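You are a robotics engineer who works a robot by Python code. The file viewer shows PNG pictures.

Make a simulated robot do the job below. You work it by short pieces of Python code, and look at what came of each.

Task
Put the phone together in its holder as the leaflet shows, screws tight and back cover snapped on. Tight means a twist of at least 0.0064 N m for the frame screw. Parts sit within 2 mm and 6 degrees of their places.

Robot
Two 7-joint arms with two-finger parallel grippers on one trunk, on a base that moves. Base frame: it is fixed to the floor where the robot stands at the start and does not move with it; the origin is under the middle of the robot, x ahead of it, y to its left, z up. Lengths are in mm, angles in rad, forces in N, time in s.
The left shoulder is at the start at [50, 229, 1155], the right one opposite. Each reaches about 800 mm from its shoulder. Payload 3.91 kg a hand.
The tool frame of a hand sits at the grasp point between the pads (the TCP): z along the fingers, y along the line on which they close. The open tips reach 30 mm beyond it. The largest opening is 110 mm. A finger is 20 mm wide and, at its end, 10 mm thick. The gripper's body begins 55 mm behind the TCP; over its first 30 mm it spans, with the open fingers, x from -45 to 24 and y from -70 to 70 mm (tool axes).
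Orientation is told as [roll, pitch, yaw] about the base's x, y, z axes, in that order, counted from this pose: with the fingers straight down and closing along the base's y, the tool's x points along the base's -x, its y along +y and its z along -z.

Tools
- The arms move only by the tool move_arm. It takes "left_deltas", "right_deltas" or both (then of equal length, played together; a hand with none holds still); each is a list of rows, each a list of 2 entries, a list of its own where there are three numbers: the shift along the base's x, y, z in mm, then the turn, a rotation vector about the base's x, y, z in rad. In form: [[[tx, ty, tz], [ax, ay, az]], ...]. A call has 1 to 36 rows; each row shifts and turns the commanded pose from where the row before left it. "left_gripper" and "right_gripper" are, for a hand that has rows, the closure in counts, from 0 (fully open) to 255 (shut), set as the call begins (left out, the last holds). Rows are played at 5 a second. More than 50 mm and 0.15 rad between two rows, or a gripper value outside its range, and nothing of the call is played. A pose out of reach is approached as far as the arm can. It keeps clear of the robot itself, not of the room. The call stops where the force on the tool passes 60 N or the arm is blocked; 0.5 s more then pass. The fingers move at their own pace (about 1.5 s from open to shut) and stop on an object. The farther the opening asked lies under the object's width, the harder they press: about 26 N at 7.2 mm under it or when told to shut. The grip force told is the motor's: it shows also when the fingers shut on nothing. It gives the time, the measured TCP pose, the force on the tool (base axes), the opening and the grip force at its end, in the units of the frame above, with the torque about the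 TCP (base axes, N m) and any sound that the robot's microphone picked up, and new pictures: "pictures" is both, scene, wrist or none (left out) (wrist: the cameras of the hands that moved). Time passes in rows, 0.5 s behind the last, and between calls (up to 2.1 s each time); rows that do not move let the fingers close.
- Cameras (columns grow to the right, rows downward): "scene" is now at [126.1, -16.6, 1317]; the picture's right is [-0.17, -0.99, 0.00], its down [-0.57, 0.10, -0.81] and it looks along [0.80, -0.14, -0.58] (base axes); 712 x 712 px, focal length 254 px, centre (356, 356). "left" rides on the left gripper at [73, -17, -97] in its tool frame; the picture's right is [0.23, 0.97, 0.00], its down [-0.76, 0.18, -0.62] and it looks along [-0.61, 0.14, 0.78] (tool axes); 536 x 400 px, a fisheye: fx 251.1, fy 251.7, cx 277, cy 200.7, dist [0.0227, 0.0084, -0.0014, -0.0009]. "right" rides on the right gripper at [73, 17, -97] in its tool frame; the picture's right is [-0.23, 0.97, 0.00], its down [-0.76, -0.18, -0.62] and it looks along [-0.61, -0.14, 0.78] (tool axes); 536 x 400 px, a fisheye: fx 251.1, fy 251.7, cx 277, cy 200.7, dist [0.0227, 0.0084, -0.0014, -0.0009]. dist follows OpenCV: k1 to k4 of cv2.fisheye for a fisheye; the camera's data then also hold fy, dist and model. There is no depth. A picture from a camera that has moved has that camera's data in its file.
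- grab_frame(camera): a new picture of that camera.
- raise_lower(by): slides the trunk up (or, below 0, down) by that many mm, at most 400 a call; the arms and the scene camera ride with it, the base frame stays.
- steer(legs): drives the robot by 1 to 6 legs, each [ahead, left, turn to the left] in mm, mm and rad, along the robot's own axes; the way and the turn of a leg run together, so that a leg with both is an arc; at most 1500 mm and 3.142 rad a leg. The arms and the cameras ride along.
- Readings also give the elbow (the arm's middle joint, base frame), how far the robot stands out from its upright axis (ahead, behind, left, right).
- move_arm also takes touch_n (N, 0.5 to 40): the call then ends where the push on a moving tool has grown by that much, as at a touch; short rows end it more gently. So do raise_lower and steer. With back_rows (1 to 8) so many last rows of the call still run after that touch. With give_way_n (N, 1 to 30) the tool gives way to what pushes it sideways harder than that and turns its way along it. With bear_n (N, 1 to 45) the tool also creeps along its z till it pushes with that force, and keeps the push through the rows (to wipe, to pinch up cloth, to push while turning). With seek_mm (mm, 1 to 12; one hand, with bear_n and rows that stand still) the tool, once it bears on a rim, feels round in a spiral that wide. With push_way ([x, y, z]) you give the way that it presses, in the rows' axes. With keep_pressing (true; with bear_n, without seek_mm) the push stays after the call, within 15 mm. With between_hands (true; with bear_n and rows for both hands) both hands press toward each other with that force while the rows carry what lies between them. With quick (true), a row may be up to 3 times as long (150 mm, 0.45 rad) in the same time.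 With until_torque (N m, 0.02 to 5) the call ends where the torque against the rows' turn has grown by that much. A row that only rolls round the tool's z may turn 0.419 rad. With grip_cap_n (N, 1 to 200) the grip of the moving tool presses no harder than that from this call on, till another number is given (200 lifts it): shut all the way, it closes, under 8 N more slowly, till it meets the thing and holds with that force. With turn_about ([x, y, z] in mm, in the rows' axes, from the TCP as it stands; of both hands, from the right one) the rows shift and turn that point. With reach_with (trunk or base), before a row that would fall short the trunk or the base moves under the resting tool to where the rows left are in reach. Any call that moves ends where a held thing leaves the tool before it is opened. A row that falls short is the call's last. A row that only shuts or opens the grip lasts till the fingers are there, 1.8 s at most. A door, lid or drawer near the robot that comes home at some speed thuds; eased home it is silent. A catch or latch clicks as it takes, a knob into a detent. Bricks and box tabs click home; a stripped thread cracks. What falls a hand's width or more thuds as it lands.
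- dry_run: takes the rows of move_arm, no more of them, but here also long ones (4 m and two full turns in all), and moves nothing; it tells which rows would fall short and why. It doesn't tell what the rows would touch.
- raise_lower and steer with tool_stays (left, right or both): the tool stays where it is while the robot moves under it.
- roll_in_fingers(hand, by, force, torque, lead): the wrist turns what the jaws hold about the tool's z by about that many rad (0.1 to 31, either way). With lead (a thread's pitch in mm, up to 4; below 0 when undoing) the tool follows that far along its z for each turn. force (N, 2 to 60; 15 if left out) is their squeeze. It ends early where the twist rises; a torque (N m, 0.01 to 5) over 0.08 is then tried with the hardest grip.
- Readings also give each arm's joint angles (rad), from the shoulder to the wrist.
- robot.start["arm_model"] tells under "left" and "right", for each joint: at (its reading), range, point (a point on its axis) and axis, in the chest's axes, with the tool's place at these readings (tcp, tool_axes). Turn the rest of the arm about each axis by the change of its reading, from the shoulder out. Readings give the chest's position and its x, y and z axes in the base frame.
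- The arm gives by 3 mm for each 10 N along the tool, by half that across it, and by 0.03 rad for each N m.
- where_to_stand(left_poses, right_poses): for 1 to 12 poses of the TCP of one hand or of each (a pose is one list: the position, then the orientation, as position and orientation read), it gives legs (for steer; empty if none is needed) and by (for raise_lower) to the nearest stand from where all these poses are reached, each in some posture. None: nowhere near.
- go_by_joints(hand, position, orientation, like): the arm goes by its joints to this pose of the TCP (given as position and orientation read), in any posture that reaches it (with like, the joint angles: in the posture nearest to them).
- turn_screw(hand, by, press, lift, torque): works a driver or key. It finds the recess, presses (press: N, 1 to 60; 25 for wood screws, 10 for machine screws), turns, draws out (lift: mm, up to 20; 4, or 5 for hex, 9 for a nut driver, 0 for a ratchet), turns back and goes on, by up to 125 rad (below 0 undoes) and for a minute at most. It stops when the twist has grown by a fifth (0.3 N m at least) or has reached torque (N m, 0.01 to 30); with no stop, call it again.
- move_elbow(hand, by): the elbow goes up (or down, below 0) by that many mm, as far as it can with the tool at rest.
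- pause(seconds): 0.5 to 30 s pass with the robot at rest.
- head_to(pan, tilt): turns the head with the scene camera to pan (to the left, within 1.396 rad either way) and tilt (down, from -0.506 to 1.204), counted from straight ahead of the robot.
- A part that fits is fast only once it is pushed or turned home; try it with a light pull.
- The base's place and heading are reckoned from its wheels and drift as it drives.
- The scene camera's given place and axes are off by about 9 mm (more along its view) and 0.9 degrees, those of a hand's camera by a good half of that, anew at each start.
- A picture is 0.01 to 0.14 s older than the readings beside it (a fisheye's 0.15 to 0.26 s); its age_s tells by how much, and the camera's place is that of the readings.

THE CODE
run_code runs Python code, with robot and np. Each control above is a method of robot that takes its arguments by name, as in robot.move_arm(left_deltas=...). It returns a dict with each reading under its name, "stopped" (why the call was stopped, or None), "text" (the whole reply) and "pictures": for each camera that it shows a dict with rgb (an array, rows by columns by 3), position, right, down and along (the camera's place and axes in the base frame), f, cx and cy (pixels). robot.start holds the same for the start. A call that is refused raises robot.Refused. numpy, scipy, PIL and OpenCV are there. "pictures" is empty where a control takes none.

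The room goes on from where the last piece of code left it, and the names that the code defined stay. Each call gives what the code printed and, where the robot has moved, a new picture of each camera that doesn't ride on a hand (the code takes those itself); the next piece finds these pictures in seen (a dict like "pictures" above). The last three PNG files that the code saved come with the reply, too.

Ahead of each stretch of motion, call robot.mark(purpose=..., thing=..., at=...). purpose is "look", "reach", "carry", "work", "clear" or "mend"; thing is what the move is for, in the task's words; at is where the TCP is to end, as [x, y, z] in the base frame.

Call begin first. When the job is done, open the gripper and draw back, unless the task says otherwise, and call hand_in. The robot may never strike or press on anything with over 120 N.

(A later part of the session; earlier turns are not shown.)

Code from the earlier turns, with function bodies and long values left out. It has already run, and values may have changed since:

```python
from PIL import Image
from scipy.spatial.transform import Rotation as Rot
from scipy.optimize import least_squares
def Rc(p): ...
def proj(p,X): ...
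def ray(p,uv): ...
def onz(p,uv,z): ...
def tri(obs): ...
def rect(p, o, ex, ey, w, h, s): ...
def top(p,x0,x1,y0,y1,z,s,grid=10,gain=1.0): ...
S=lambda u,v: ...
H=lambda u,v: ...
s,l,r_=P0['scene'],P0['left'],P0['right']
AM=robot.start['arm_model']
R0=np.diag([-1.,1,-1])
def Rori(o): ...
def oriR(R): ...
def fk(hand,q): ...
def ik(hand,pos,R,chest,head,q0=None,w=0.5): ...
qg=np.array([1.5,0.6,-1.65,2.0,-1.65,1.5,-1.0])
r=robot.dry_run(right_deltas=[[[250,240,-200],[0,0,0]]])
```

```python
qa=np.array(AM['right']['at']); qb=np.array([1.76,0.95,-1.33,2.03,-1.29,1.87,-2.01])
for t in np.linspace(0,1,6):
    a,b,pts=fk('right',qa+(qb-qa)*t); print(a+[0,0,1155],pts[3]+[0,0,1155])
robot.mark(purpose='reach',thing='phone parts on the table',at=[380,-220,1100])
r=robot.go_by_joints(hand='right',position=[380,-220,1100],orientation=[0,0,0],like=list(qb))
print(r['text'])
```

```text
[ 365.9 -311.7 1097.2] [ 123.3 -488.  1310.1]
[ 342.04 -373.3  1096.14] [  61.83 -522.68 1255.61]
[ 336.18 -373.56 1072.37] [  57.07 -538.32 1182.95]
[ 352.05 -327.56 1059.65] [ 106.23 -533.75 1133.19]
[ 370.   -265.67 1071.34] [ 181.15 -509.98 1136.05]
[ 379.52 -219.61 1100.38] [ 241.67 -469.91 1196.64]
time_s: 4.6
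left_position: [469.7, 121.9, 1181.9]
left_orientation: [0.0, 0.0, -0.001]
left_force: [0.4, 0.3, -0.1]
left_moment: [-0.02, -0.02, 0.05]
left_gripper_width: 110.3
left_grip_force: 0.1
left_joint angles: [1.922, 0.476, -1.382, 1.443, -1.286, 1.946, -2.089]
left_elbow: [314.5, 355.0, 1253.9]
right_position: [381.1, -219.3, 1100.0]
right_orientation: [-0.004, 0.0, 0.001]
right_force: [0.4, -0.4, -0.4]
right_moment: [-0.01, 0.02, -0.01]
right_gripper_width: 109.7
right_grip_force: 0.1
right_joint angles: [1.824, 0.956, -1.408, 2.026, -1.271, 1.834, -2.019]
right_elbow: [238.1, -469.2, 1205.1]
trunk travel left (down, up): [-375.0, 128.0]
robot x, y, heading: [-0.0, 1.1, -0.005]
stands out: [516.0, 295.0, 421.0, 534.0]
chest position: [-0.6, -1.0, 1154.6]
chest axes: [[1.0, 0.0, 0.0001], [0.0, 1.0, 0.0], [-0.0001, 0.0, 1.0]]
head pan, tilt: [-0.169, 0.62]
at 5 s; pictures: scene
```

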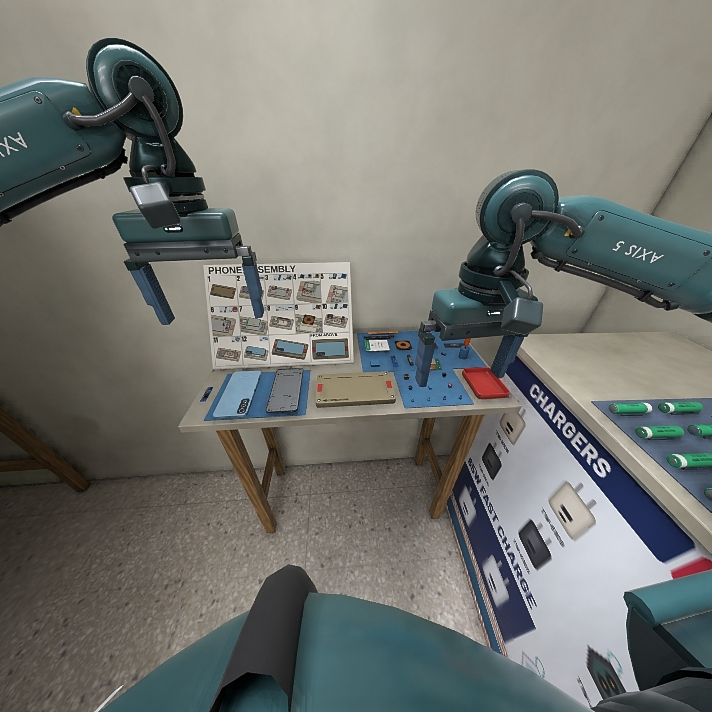

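```python
LOG=[]
def rec(r):
    global last
    last=r
    LOG.append({k:v for k,v in r.items() if k not in('pictures',)})
    return r
robot.mark(purpose='reach',thing='work table with the holder',at=[622,-356,1100])
r=rec(robot.steer(legs=[[270,-87,-0.096]])); print(r['text'])
robot.mark(purpose='look',thing='holder and parts',at=[622,-356,1100])
r=rec(robot.head_to(pan=0.0,tilt=0.85)); print(r['text'])
P1={c:robot.grab_frame(camera=c)['pictures'][c] for c in ['scene','left','right']}
top(P1['scene'],480,950,-560,380,845,1.5,grid=50).save('a.png')
top(P1['left'],480,950,-560,380,845,1.5,grid=50).save('b.png')
top(P1['right'],480,950,-560,380,845,1.5,grid=50).save('c.png')
```

```text
time_s: 6.9
left_position: [736.2, -22.1, 1181.8]
left_orientation: [0.0, 0.001, -0.097]
left_force: [-0.5, 1.3, 0.0]
left_moment: [-0.01, 0.03, -0.01]
left_gripper_width: 110.3
left_grip_force: 0.1
left_joint angles: [1.922, 0.476, -1.382, 1.443, -1.286, 1.946, -2.089]
left_elbow: [602.8, 225.3, 1253.3]
right_position: [614.8, -354.9, 1098.8]
right_orientation: [-0.002, 0.0, -0.097]
right_force: [0.1, -0.7, 0.1]
right_moment: [0.01, 0.02, 0.01]
right_gripper_width: 109.7
right_grip_force: 0.0
right_joint angles: [1.824, 0.956, -1.408, 2.028, -1.271, 1.834, -2.019]
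right_elbow: [447.7, -590.1, 1206.9]
trunk travel left (down, up): [-375.0, 128.0]
robot x, y, heading: [258.6, -97.5, -0.092]
stands out: [516.0, 295.0, 421.0, 535.0]
chest position: [257.0, -99.2, 1155.9]
chest axes: [[0.9953, -0.0964, -0.0002], [0.0964, 0.9953, 0.0002], [0.0002, -0.0002, 1.0]]
head pan, tilt: [-0.169, 0.62]
time_s: 8.0
left_position: [736.6, -22.1, 1181.8]
left_orientation: [0.0, 0.001, -0.097]
left_force: [-1.2, 0.4, 0.1]
left_moment: [-0.01, -0.03, 0.03]
left_gripper_width: 110.3
left_grip_force: 0.0
left_joint angles: [1.922, 0.476, -1.382, 1.443, -1.286, 1.946, -2.089]
left_elbow: [606.0, 222.6, 1257.0]
right_position: [615.1, -355.0, 1098.9]
right_orientation: [-0.002, 0.0, -0.097]
right_force: [0.7, 0.2, -0.2]
right_moment: [-0.02, 0.01, 0.02]
right_gripper_width: 109.7
right_grip_force: 0.1
right_joint angles: [1.824, 0.956, -1.408, 2.028, -1.271, 1.834, -2.019]
right_elbow: [449.9, -589.7, 1206.0]
trunk travel left (down, up): [-375.0, 128.0]
robot x, y, heading: [259.1, -97.7, -0.092]
stands out: [516.0, 295.0, 421.0, 535.0]
chest position: [257.3, -99.2, 1155.9]
chest axes: [[0.9953, -0.0964, 0.0], [0.0964, 0.9953, 0.0], [0.0, 0.0, 1.0]]
head pan, tilt: [-0.002, 0.85]
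at 8 s; pictures: scene, a.png, b.png, c.png
```

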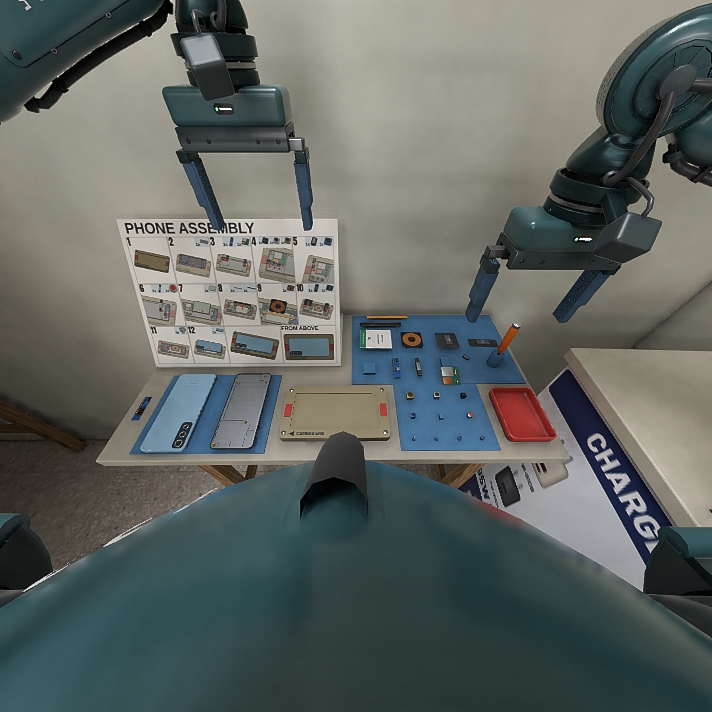

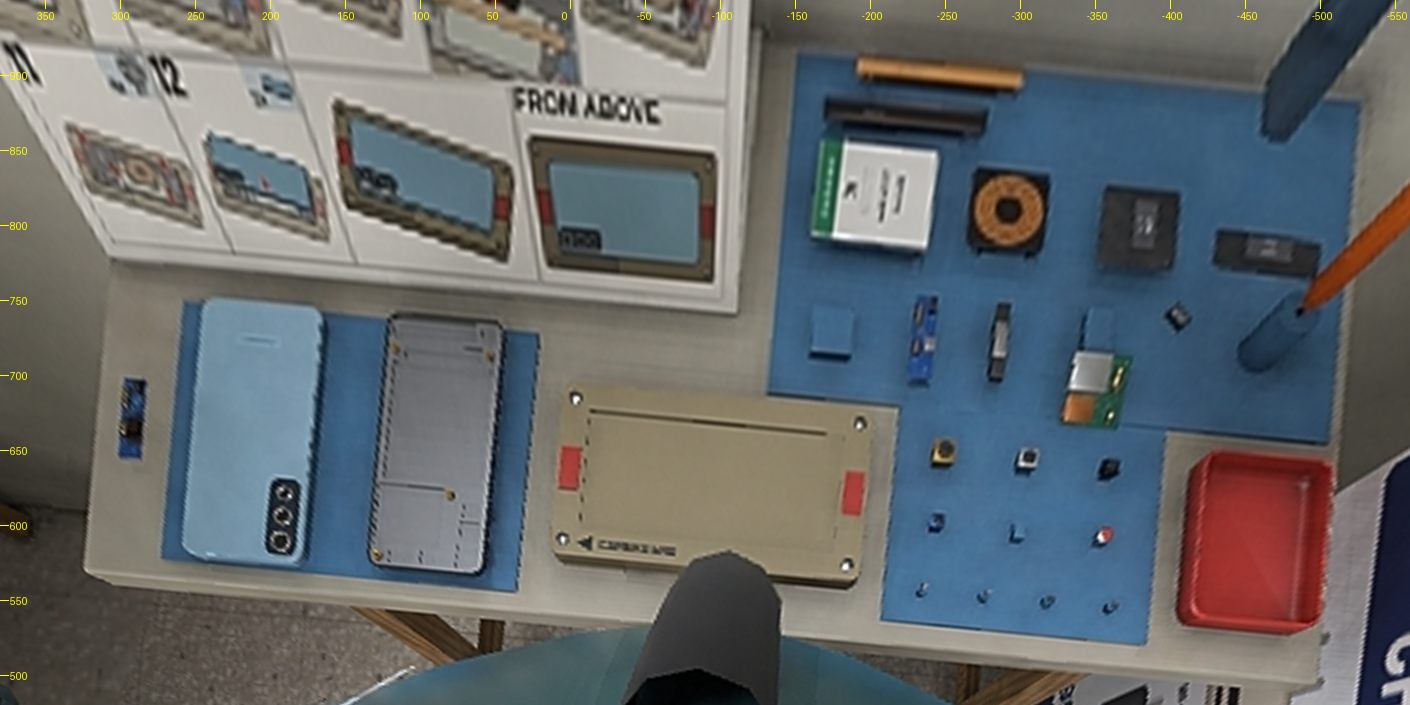

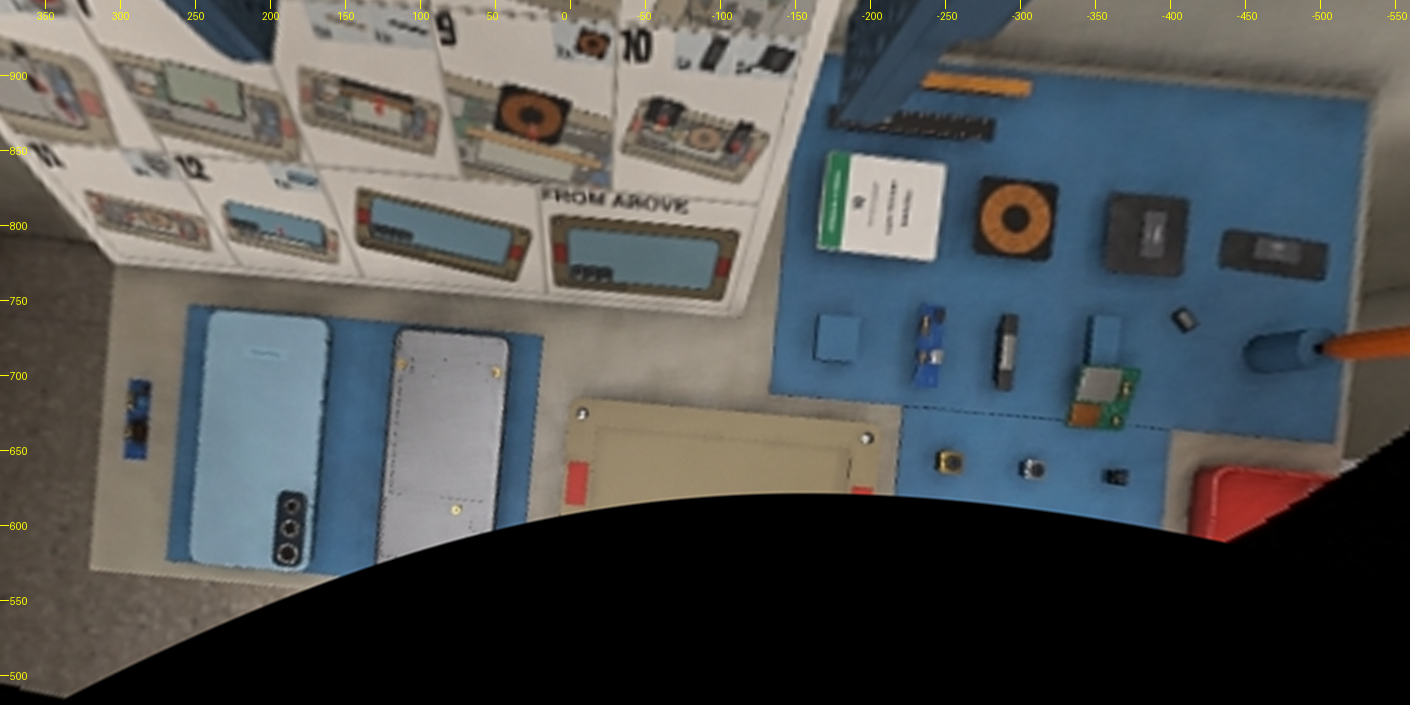

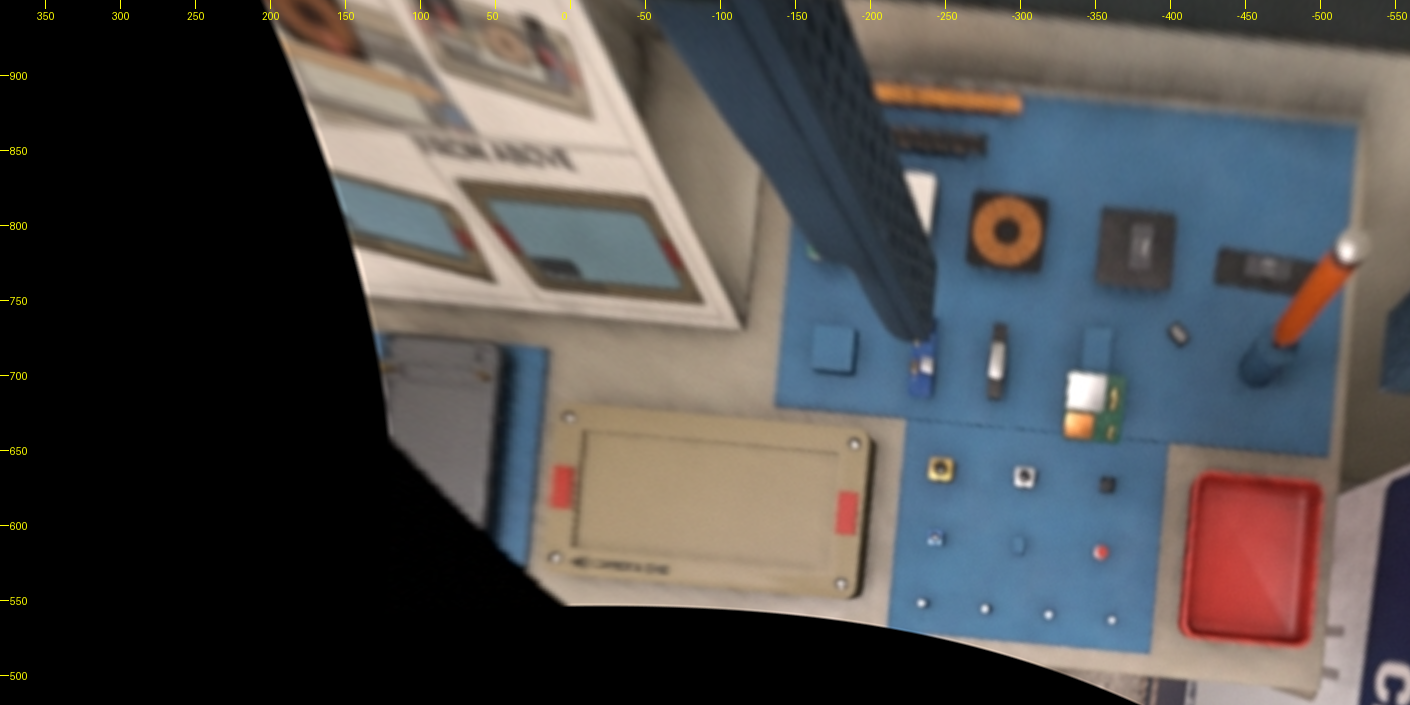

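```python
s1=P1['scene']
print(tri([(s,S(133,100)),(s1,(117,219))]),tri([(s,S(720,88)),(s1,(338,219))]))
print(tri([(s,S(172,517)),(s1,(156,367))]),tri([(s,S(735,493)),(s1,(341,366))]))
TL=tri([(s,S(133,100)),(s1,(117,219))])[0];TR=tri([(s,S(720,88)),(s1,(338,219))])[0]
BL=onz(s1,(156,367),845);BR=onz(s1,(341,366),845)
print(BL,BR)
lex=(BR-BL+TR-TL); lex[2]=0; lex/=np.linalg.norm(lex)
ley=(BL+BR-TL-TR); ley-=lex*(ley@lex); Lh=np.linalg.norm(ley)/2; ley/=np.linalg.norm(ley)
lo=BL-ley*Lh; ln=np.cross(ley,lex); print(lex,ley,Lh,ln)
for c,n in zip(['scene','left'],'ab'):
    Image.fromarray(rect(P1[c],lo-10*lex-10*ley,lex,ley,440,320,3)).save(n+'.png')
Image.fromarray(P1['left']['rgb']).resize((1072,800),Image.LANCZOS).save('c.png')
```

```text
(array([ 918.46,  284.23, 1109.53]), [0.6, 1.1]) (array([ 863.83, -124.97, 1114.3 ]), [0.4, 0.6])
(array([767.6 , 296.5 , 856.74]), [0.2, 0.2]) (array([ 733.39, -112.09,  852.59]), [0.1, 0.1])
[777.71 306.79 845.  ] [ 739.72 -111.89  845.  ]
[-0.11 -0.99  0.  ] [-0.44  0.05 -0.89] 298.4799982620622 [-0.89  0.1   0.45]
at 8 s; pictures: a.png, b.png, c.png
```

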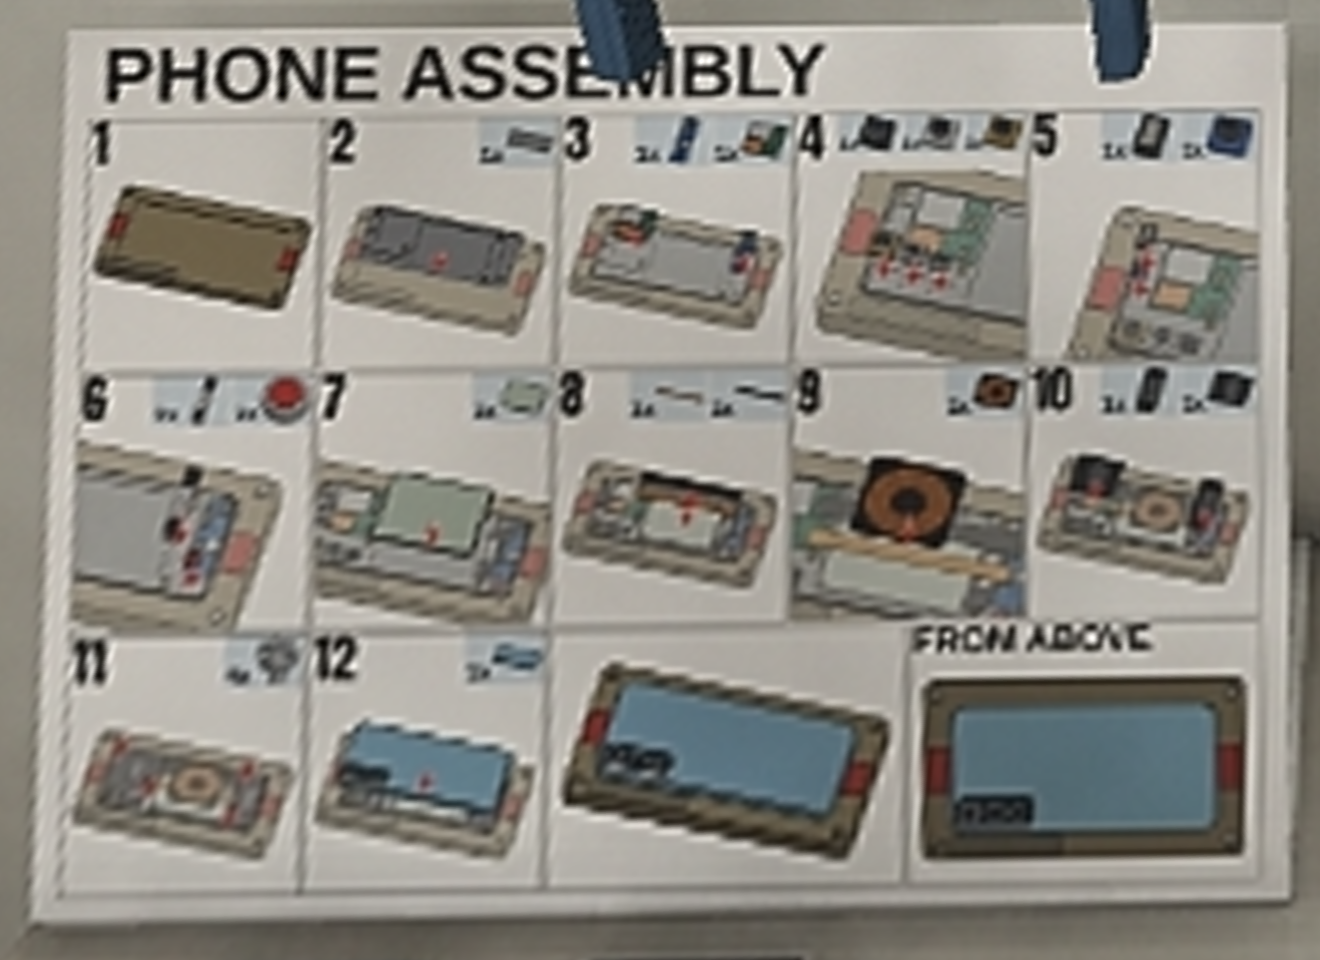

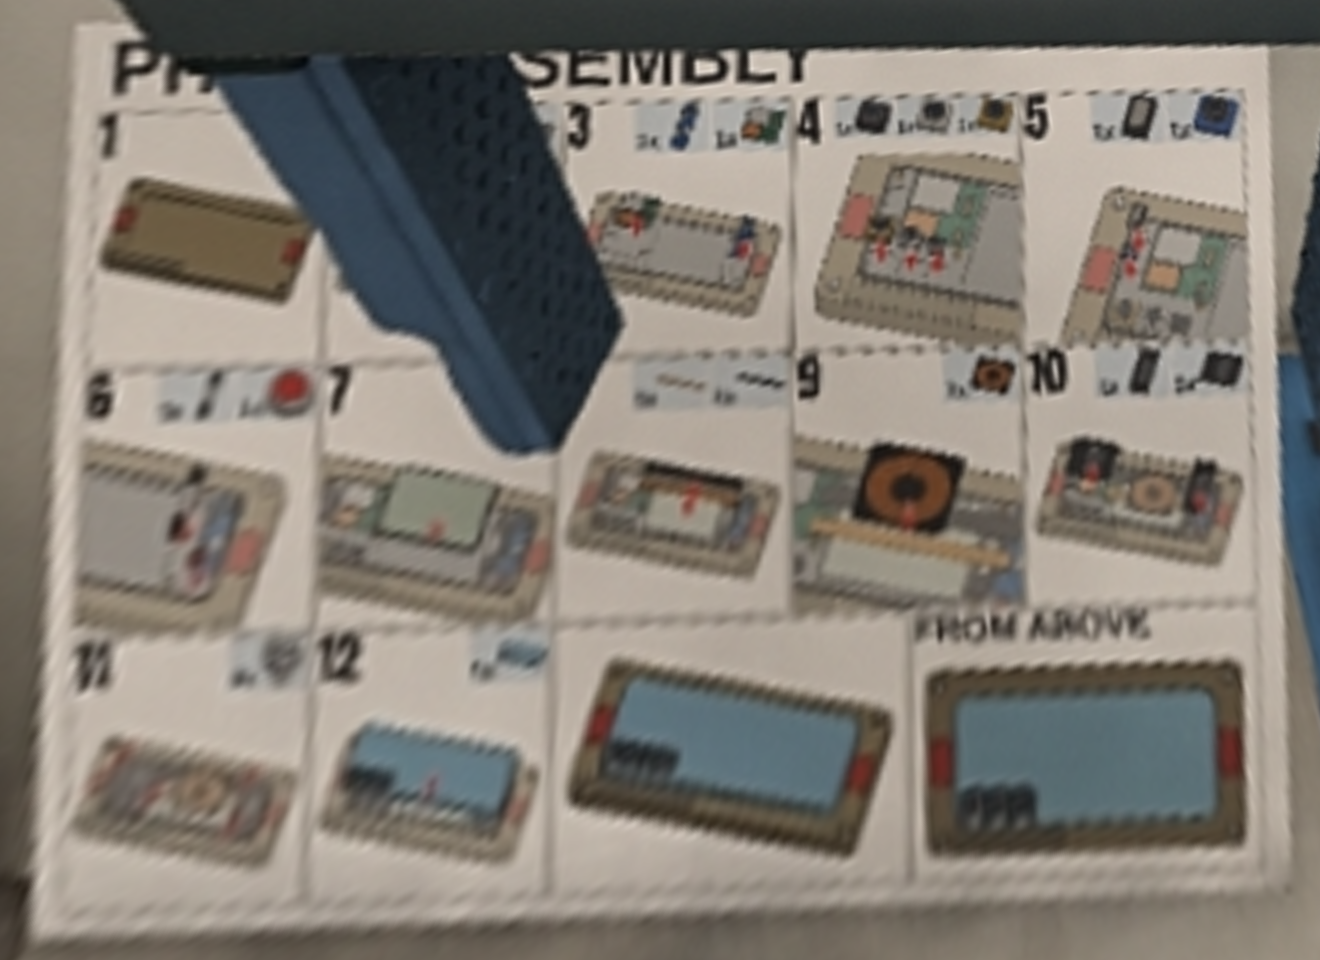

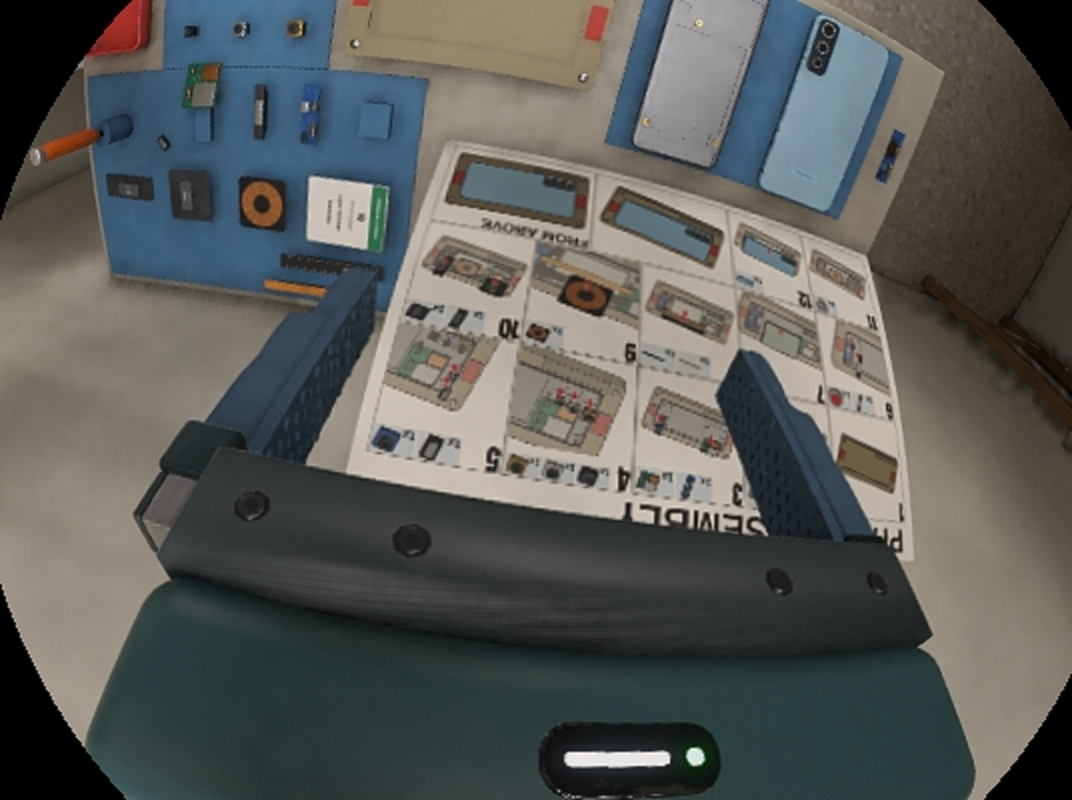

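```python
from scipy.spatial.transform import Slerp
def pose(hand,r=None):
    r=r or last
    return np.array(r[hand+'_position'],float),Rori(r[hand+'_orientation'])
CAMT={'left':np.array([73,-17,-97.]),'right':np.array([73,17,-97.])}
def rows_for(hand,wps,v=35.,w=0.13,start=None,nmin=1):
    # wps: list of (pos,R[,vmax]); piecewise straight rows, eased at both ends
    p,R=start or pose(hand); rows=[]
    for k,wp in enumerate(wps):
        q=np.array(wp[0],float); Q=R if wp[1] is None else wp[1]; vv=wp[2] if len(wp)>2 else v
        rv=Rot.from_matrix(Q@R.T).as_rotvec()
        n=int(max(nmin,np.ceil(np.linalg.norm(q-p)/vv-1e-6),np.ceil(np.linalg.norm(rv)/w-1e-6)))
        rows+=[[list(map(float,(q-p)/n)),list(map(float,rv/n))]]*n
        p,R=q,Q
    return rows
def brief(r,hand):
    print(f"t={r['time_s']} {hand} pos",r[hand+'_position'],'ori',r[hand+'_orientation'],'F',r[hand+'_force'],'w',r[hand+'_gripper_width'],'g',r[hand+'_grip_force'],'stopped:',r['stopped'])
    extra=[ln_ for ln_ in r['text'].split('\n') if not ln_.startswith(('time_s','left_','right_','trunk travel','robot x','stands out','chest ','head pan'))]
    if extra: print('   ',extra)
def play(hand,rows,grip=None,quiet=False,**kw):
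    r=None
    for i in range(0,len(rows),36):
        a={hand+'_deltas':rows[i:i+36]}
        if grip is not None: a[hand+'_gripper']=int(grip)
        r=rec(robot.move_arm(**a,**kw))
        if r['stopped']: break
    if not quiet: brief(r,hand)
    return r
def move(hand,wps,grip=None,v=35.,w=0.13,hold=0,**kw):
    return play(hand,rows_for(hand,wps,v,w)+[[[0,0,0],[0,0,0]]]*hold,grip,**kw)
def dry(hand,wps,start=None):
    rows=rows_for(hand,wps,v=2000,w=1.5,start=start)
    print(robot.dry_run(**{hand+'_deltas':rows})['text'])
SHOT={}
def shot(cam,name,n=4):
    ps=[robot.grab_frame(camera=cam)['pictures'][cam] for i in range(n)]
    p=dict(ps[-1]); p['rgb']=np.mean([q['rgb'] for q in ps],0).round().astype(np.uint8); p['cam']=cam
    p['read']={k:v for k,v in last.items() if k not in('pictures','text')}
    if cam!='scene': p['tcp'],p['R']=pose(cam)
    SHOT[name]=p; return p
def leafpose(u,v,d=162,al=np.radians(8)):
    z=np.cos(al)*(-ln)+np.sin(al)*ley; y=-lex; R=np.array([np.cross(y,z),y,z]).T
    c=lo+u*lex+v*ley+d*ln
    return c-R@CAMT['left'],R
stops=[(340,160),(340,78),(215,78),(200,160),(60,160),(60,238)]
for u,v in stops: print(leafpose(u,v)[0],oriR(leafpose(u,v)[1]))
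dry('left',[leafpose(u,v) for u,v in stops])
a=robot.grab_frame(camera='left');b=robot.grab_frame(camera='left')
print(np.std(a['pictures']['left']['rgb'].astype(float)-b['pictures']['left']['rgb']),a.keys(),a.get('time_s'))
```

```text
[ 779.96  -18.48 1046.38] [ 0.   -0.97 -0.11]
[ 816.44  -22.56 1119.7 ] [ 0.   -0.97 -0.11]
[ 830.33  101.67 1119.7 ] [ 0.   -0.97 -0.11]
[ 795.53  120.65 1046.38] [ 0.   -0.97 -0.11]
[ 811.09  259.79 1046.38] [ 0.   -0.97 -0.11]
[776.4  263.67 976.62] [ 0.   -0.97 -0.11]
every row is in reach
3.4277733387845553 dict_keys(['stopped', 'text', 'taken', 'pictures']) None
at 8 s; pictures: scene
```

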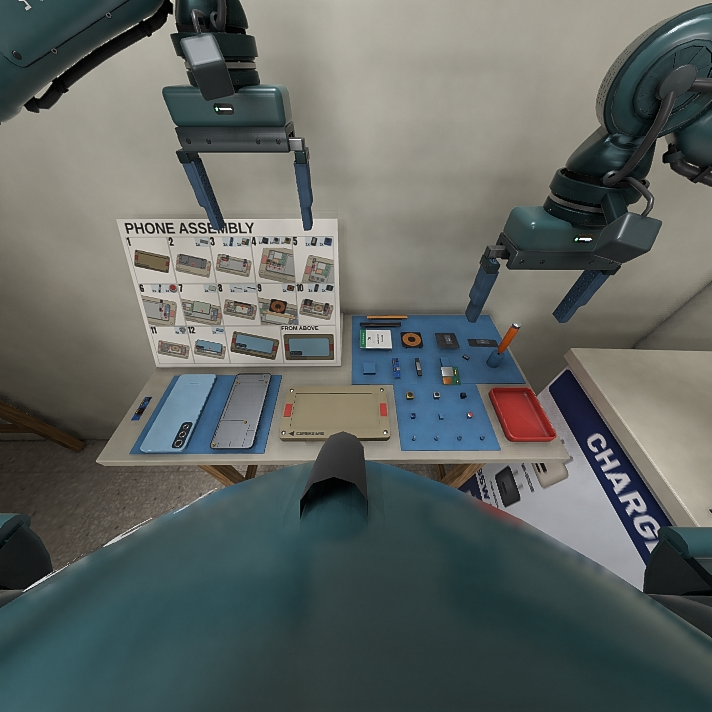

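```python
p,R=leafpose(340,160)
robot.mark(purpose='look',thing='leaflet',at=list(p))
move('left',[(p,R)],v=25,hold=1)
q=shot('left','L0',8)
def leafview(q,u,v,w=200,h=110,s=7): return Image.fromarray(rect(q,lo+(u-w/2)*lex+(v-h/2)*ley,lex,ley,w,h,s))
leafview(q,325,130,200,160,6).save('a.png')
Image.fromarray(q['rgb']).rotate(180).resize((1072,800),Image.LANCZOS).save('b.png')
```

```text
t=10.0 left pos [779.9, -18.3, 1044.9] ori [-0.012, -0.968, -0.1] F [0.3, 0.3, -0.1] w 110.3 g 0.1 stopped: None
    ["left joints allow a turn about the tool's z of: [2.094, -5.236]"]
at 10 s; pictures: scene, a.png, b.png
```

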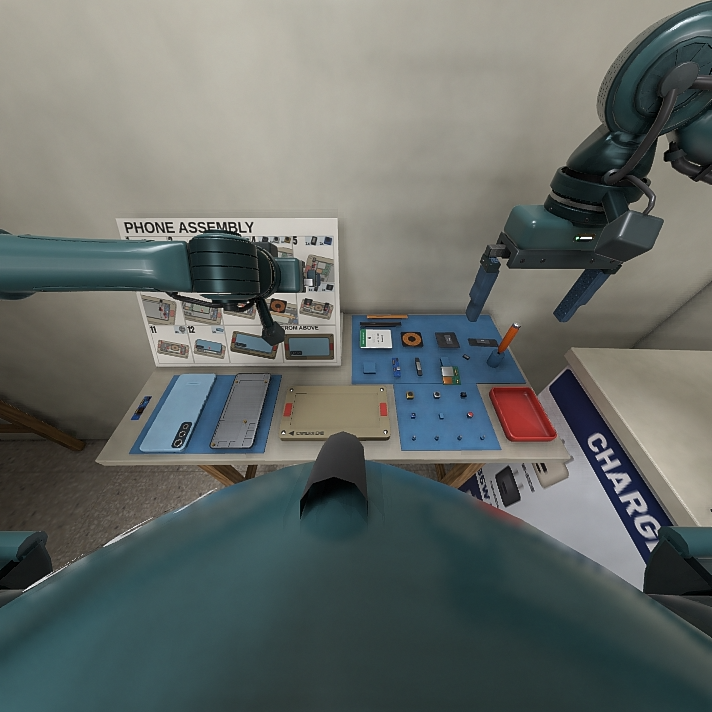

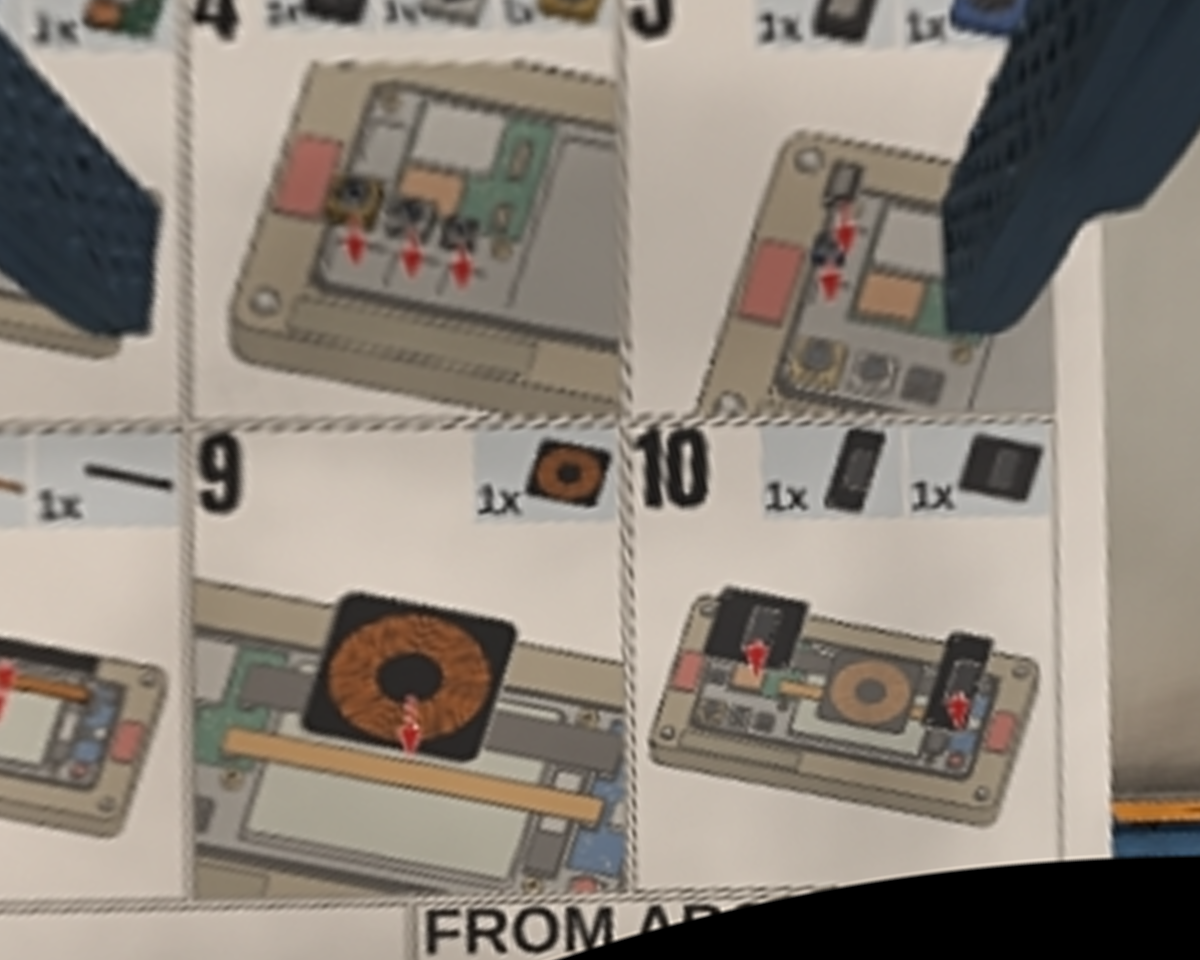

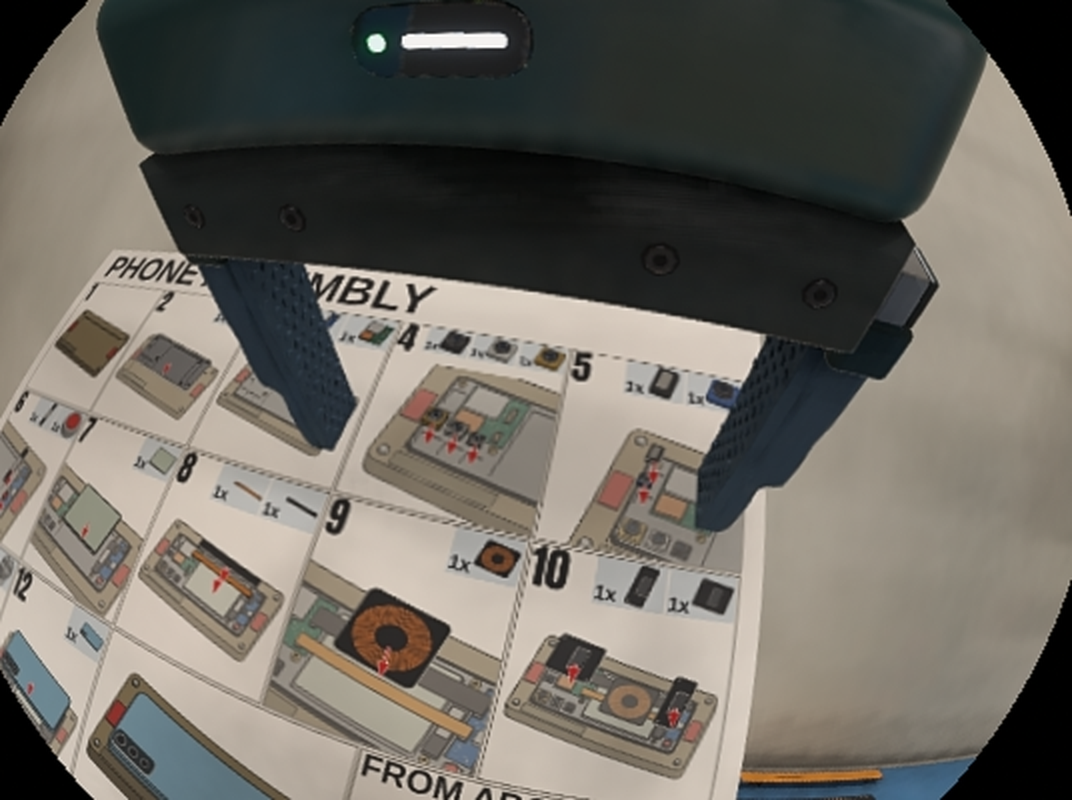

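```python
for nm,(u,v) in [('L1',(335,82)),('L2',(210,80))]:
    p,R=leafpose(u,v,148)
    robot.mark(purpose='look',thing='leaflet',at=list(p))
    r=move('left',[(p,R)],v=25,hold=1)
    if r['stopped']: break
    shot('left',nm,8)
leafview(SHOT['L1'],330,75,160,90,9).save('a.png')
leafview(SHOT['L2'],185,75,160,90,9).save('b.png')
```

```text
t=11.8 left pos [826.1, -18.4, 1110.5] ori [0.005, -0.964, -0.113] F [-0.5, -0.2, 0.3] w 110.3 g 0.1 stopped: None
    ["left joints allow a turn about the tool's z of: [1.745, -5.411]"]
t=14.0 left pos [845.2, 104.0, 1111.4] ori [0.007, -0.973, -0.124] F [-0.3, 0.3, 0.1] w 110.3 g 0.0 stopped: None
    ["left joints allow a turn about the tool's z of: [1.047, -5.934]"]
at 14 s; pictures: scene, a.png, b.png
```

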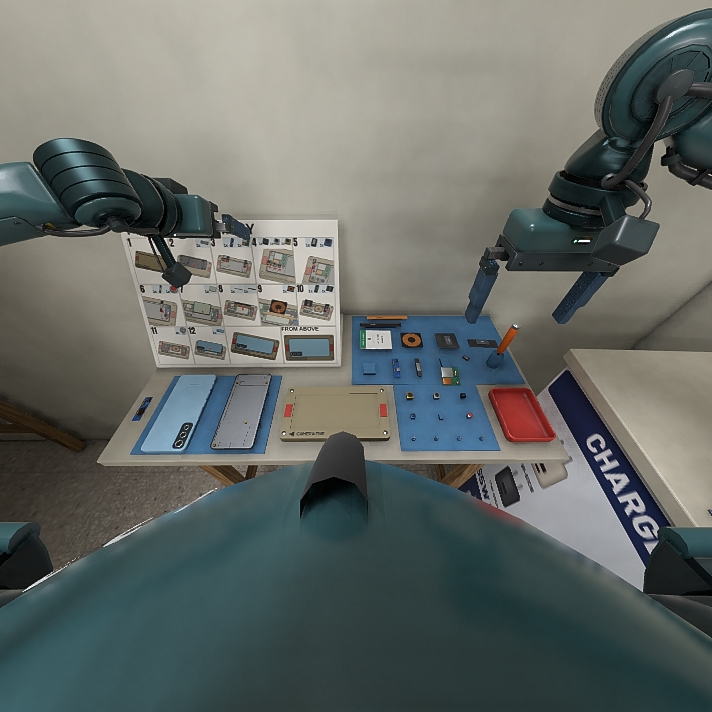

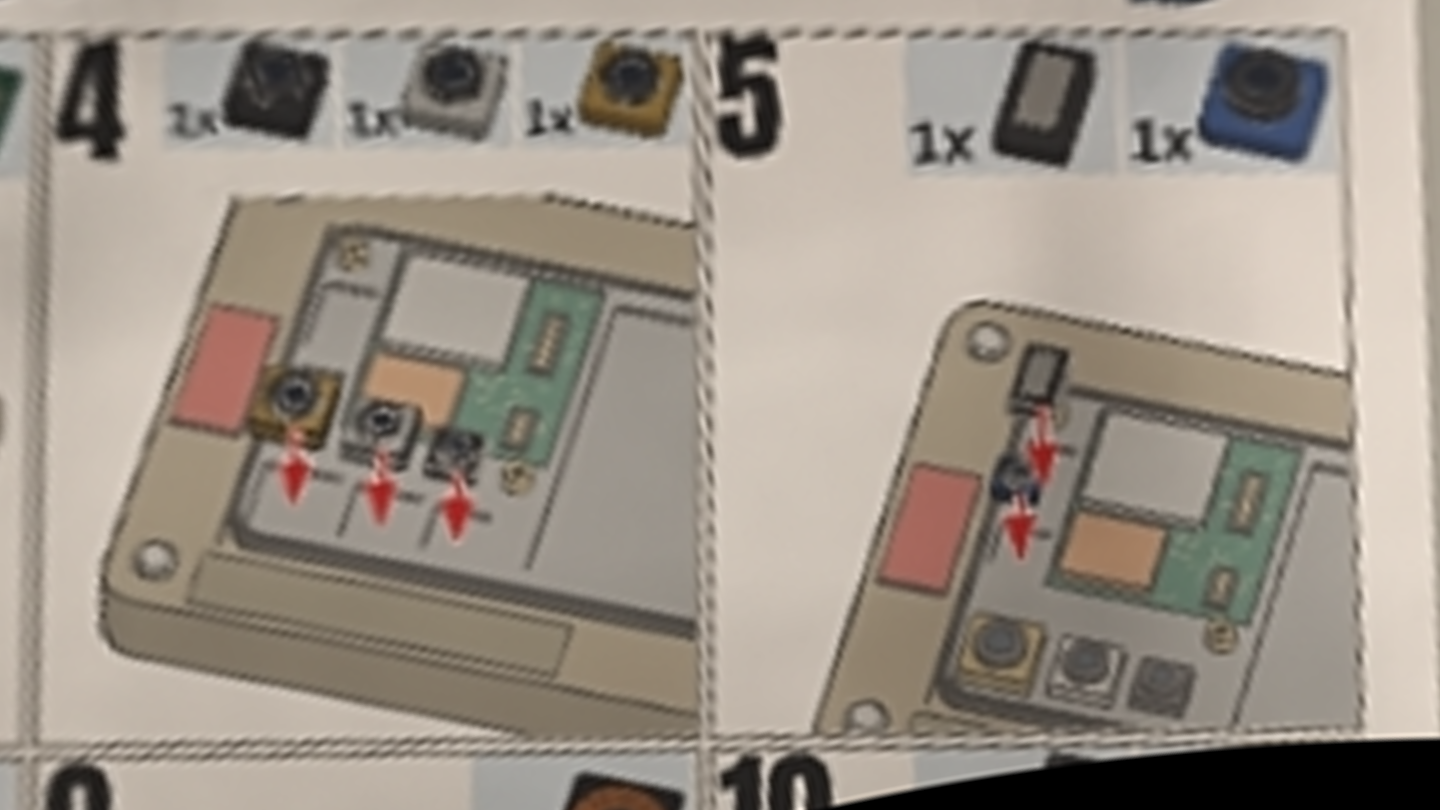

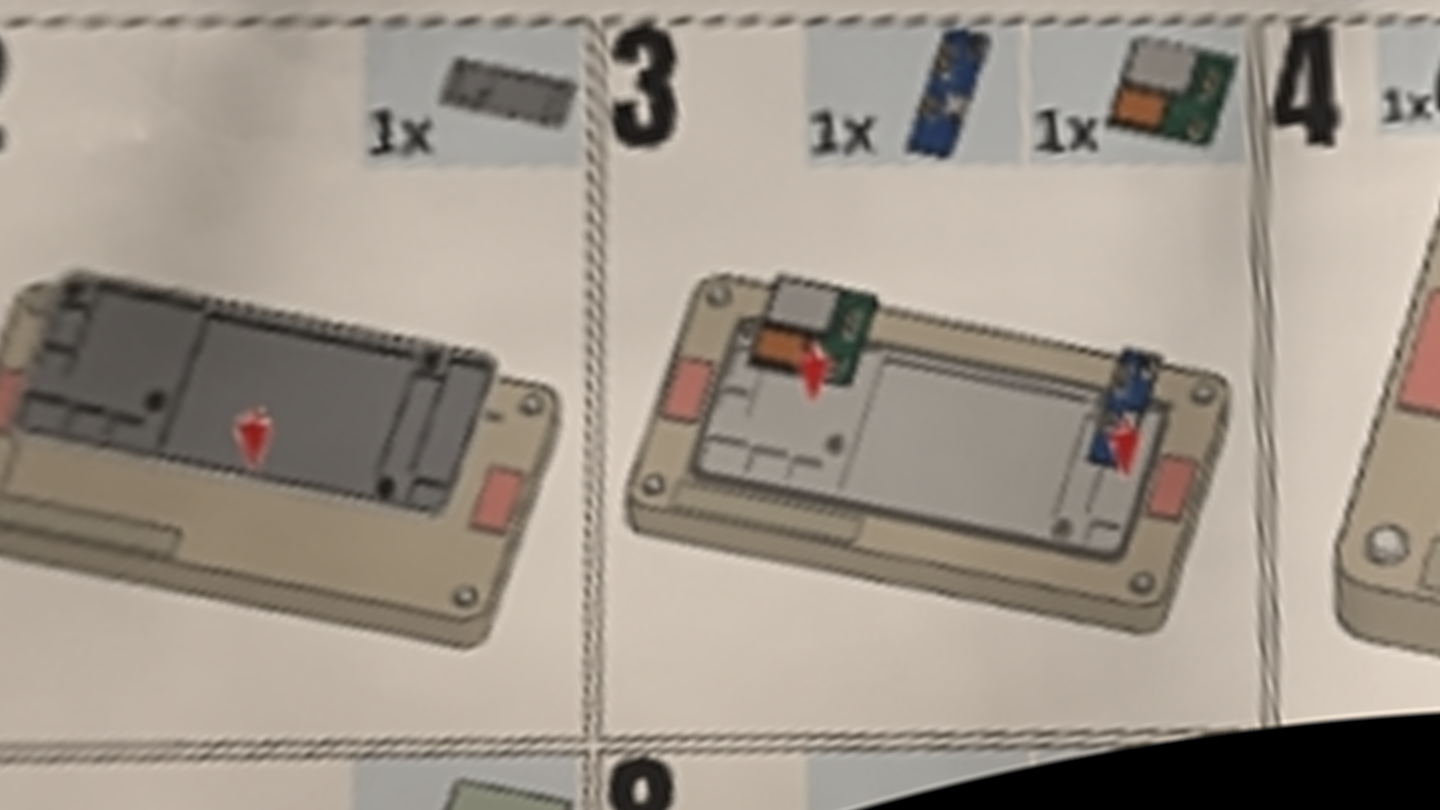

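```python
for nm,(u,v) in [('L3',(200,163)),('L4',(70,165)),('L5',(65,243))]:
    p,R=leafpose(u,v,148)
    robot.mark(purpose='look',thing='leaflet',at=list(p))
    r=move('left',[(p,R)],v=25,hold=1)
    if r['stopped']: break
    shot('left',nm,8)
leafview(SHOT['L3'],175,158,160,90,9).save('a.png')
leafview(SHOT['L4'],95,158,160,90,9).save('b.png')
leafview(SHOT['L5'],95,238,160,90,9).save('c.png')
```

```text
t=15.4 left pos [805.5, 118.9, 1037.2] ori [-0.008, -0.969, -0.104] F [-0.7, -0.3, -0.1] w 110.3 g 0.1 stopped: None
    ["left joints allow a turn about the tool's z of: [1.222, -5.934]"]
t=17.2 left pos [821.1, 249.1, 1034.7] ori [0.009, -0.966, -0.116] F [-0.4, -0.7, 1.1] w 110.3 g 0.2 stopped: None
    ["left joints allow a turn about the tool's z of: [0.698, -5.236]"]
t=19.3 left pos [786.4, 258.6, 966.1] ori [-0.005, -0.966, -0.104] F [0.2, -0.6, 0.8] w 110.3 g 0.0 stopped: None
    ["left joints allow a turn about the tool's z of: [0.873, -5.061]"]
at 19 s; pictures: scene, a.png, b.png, c.png
```

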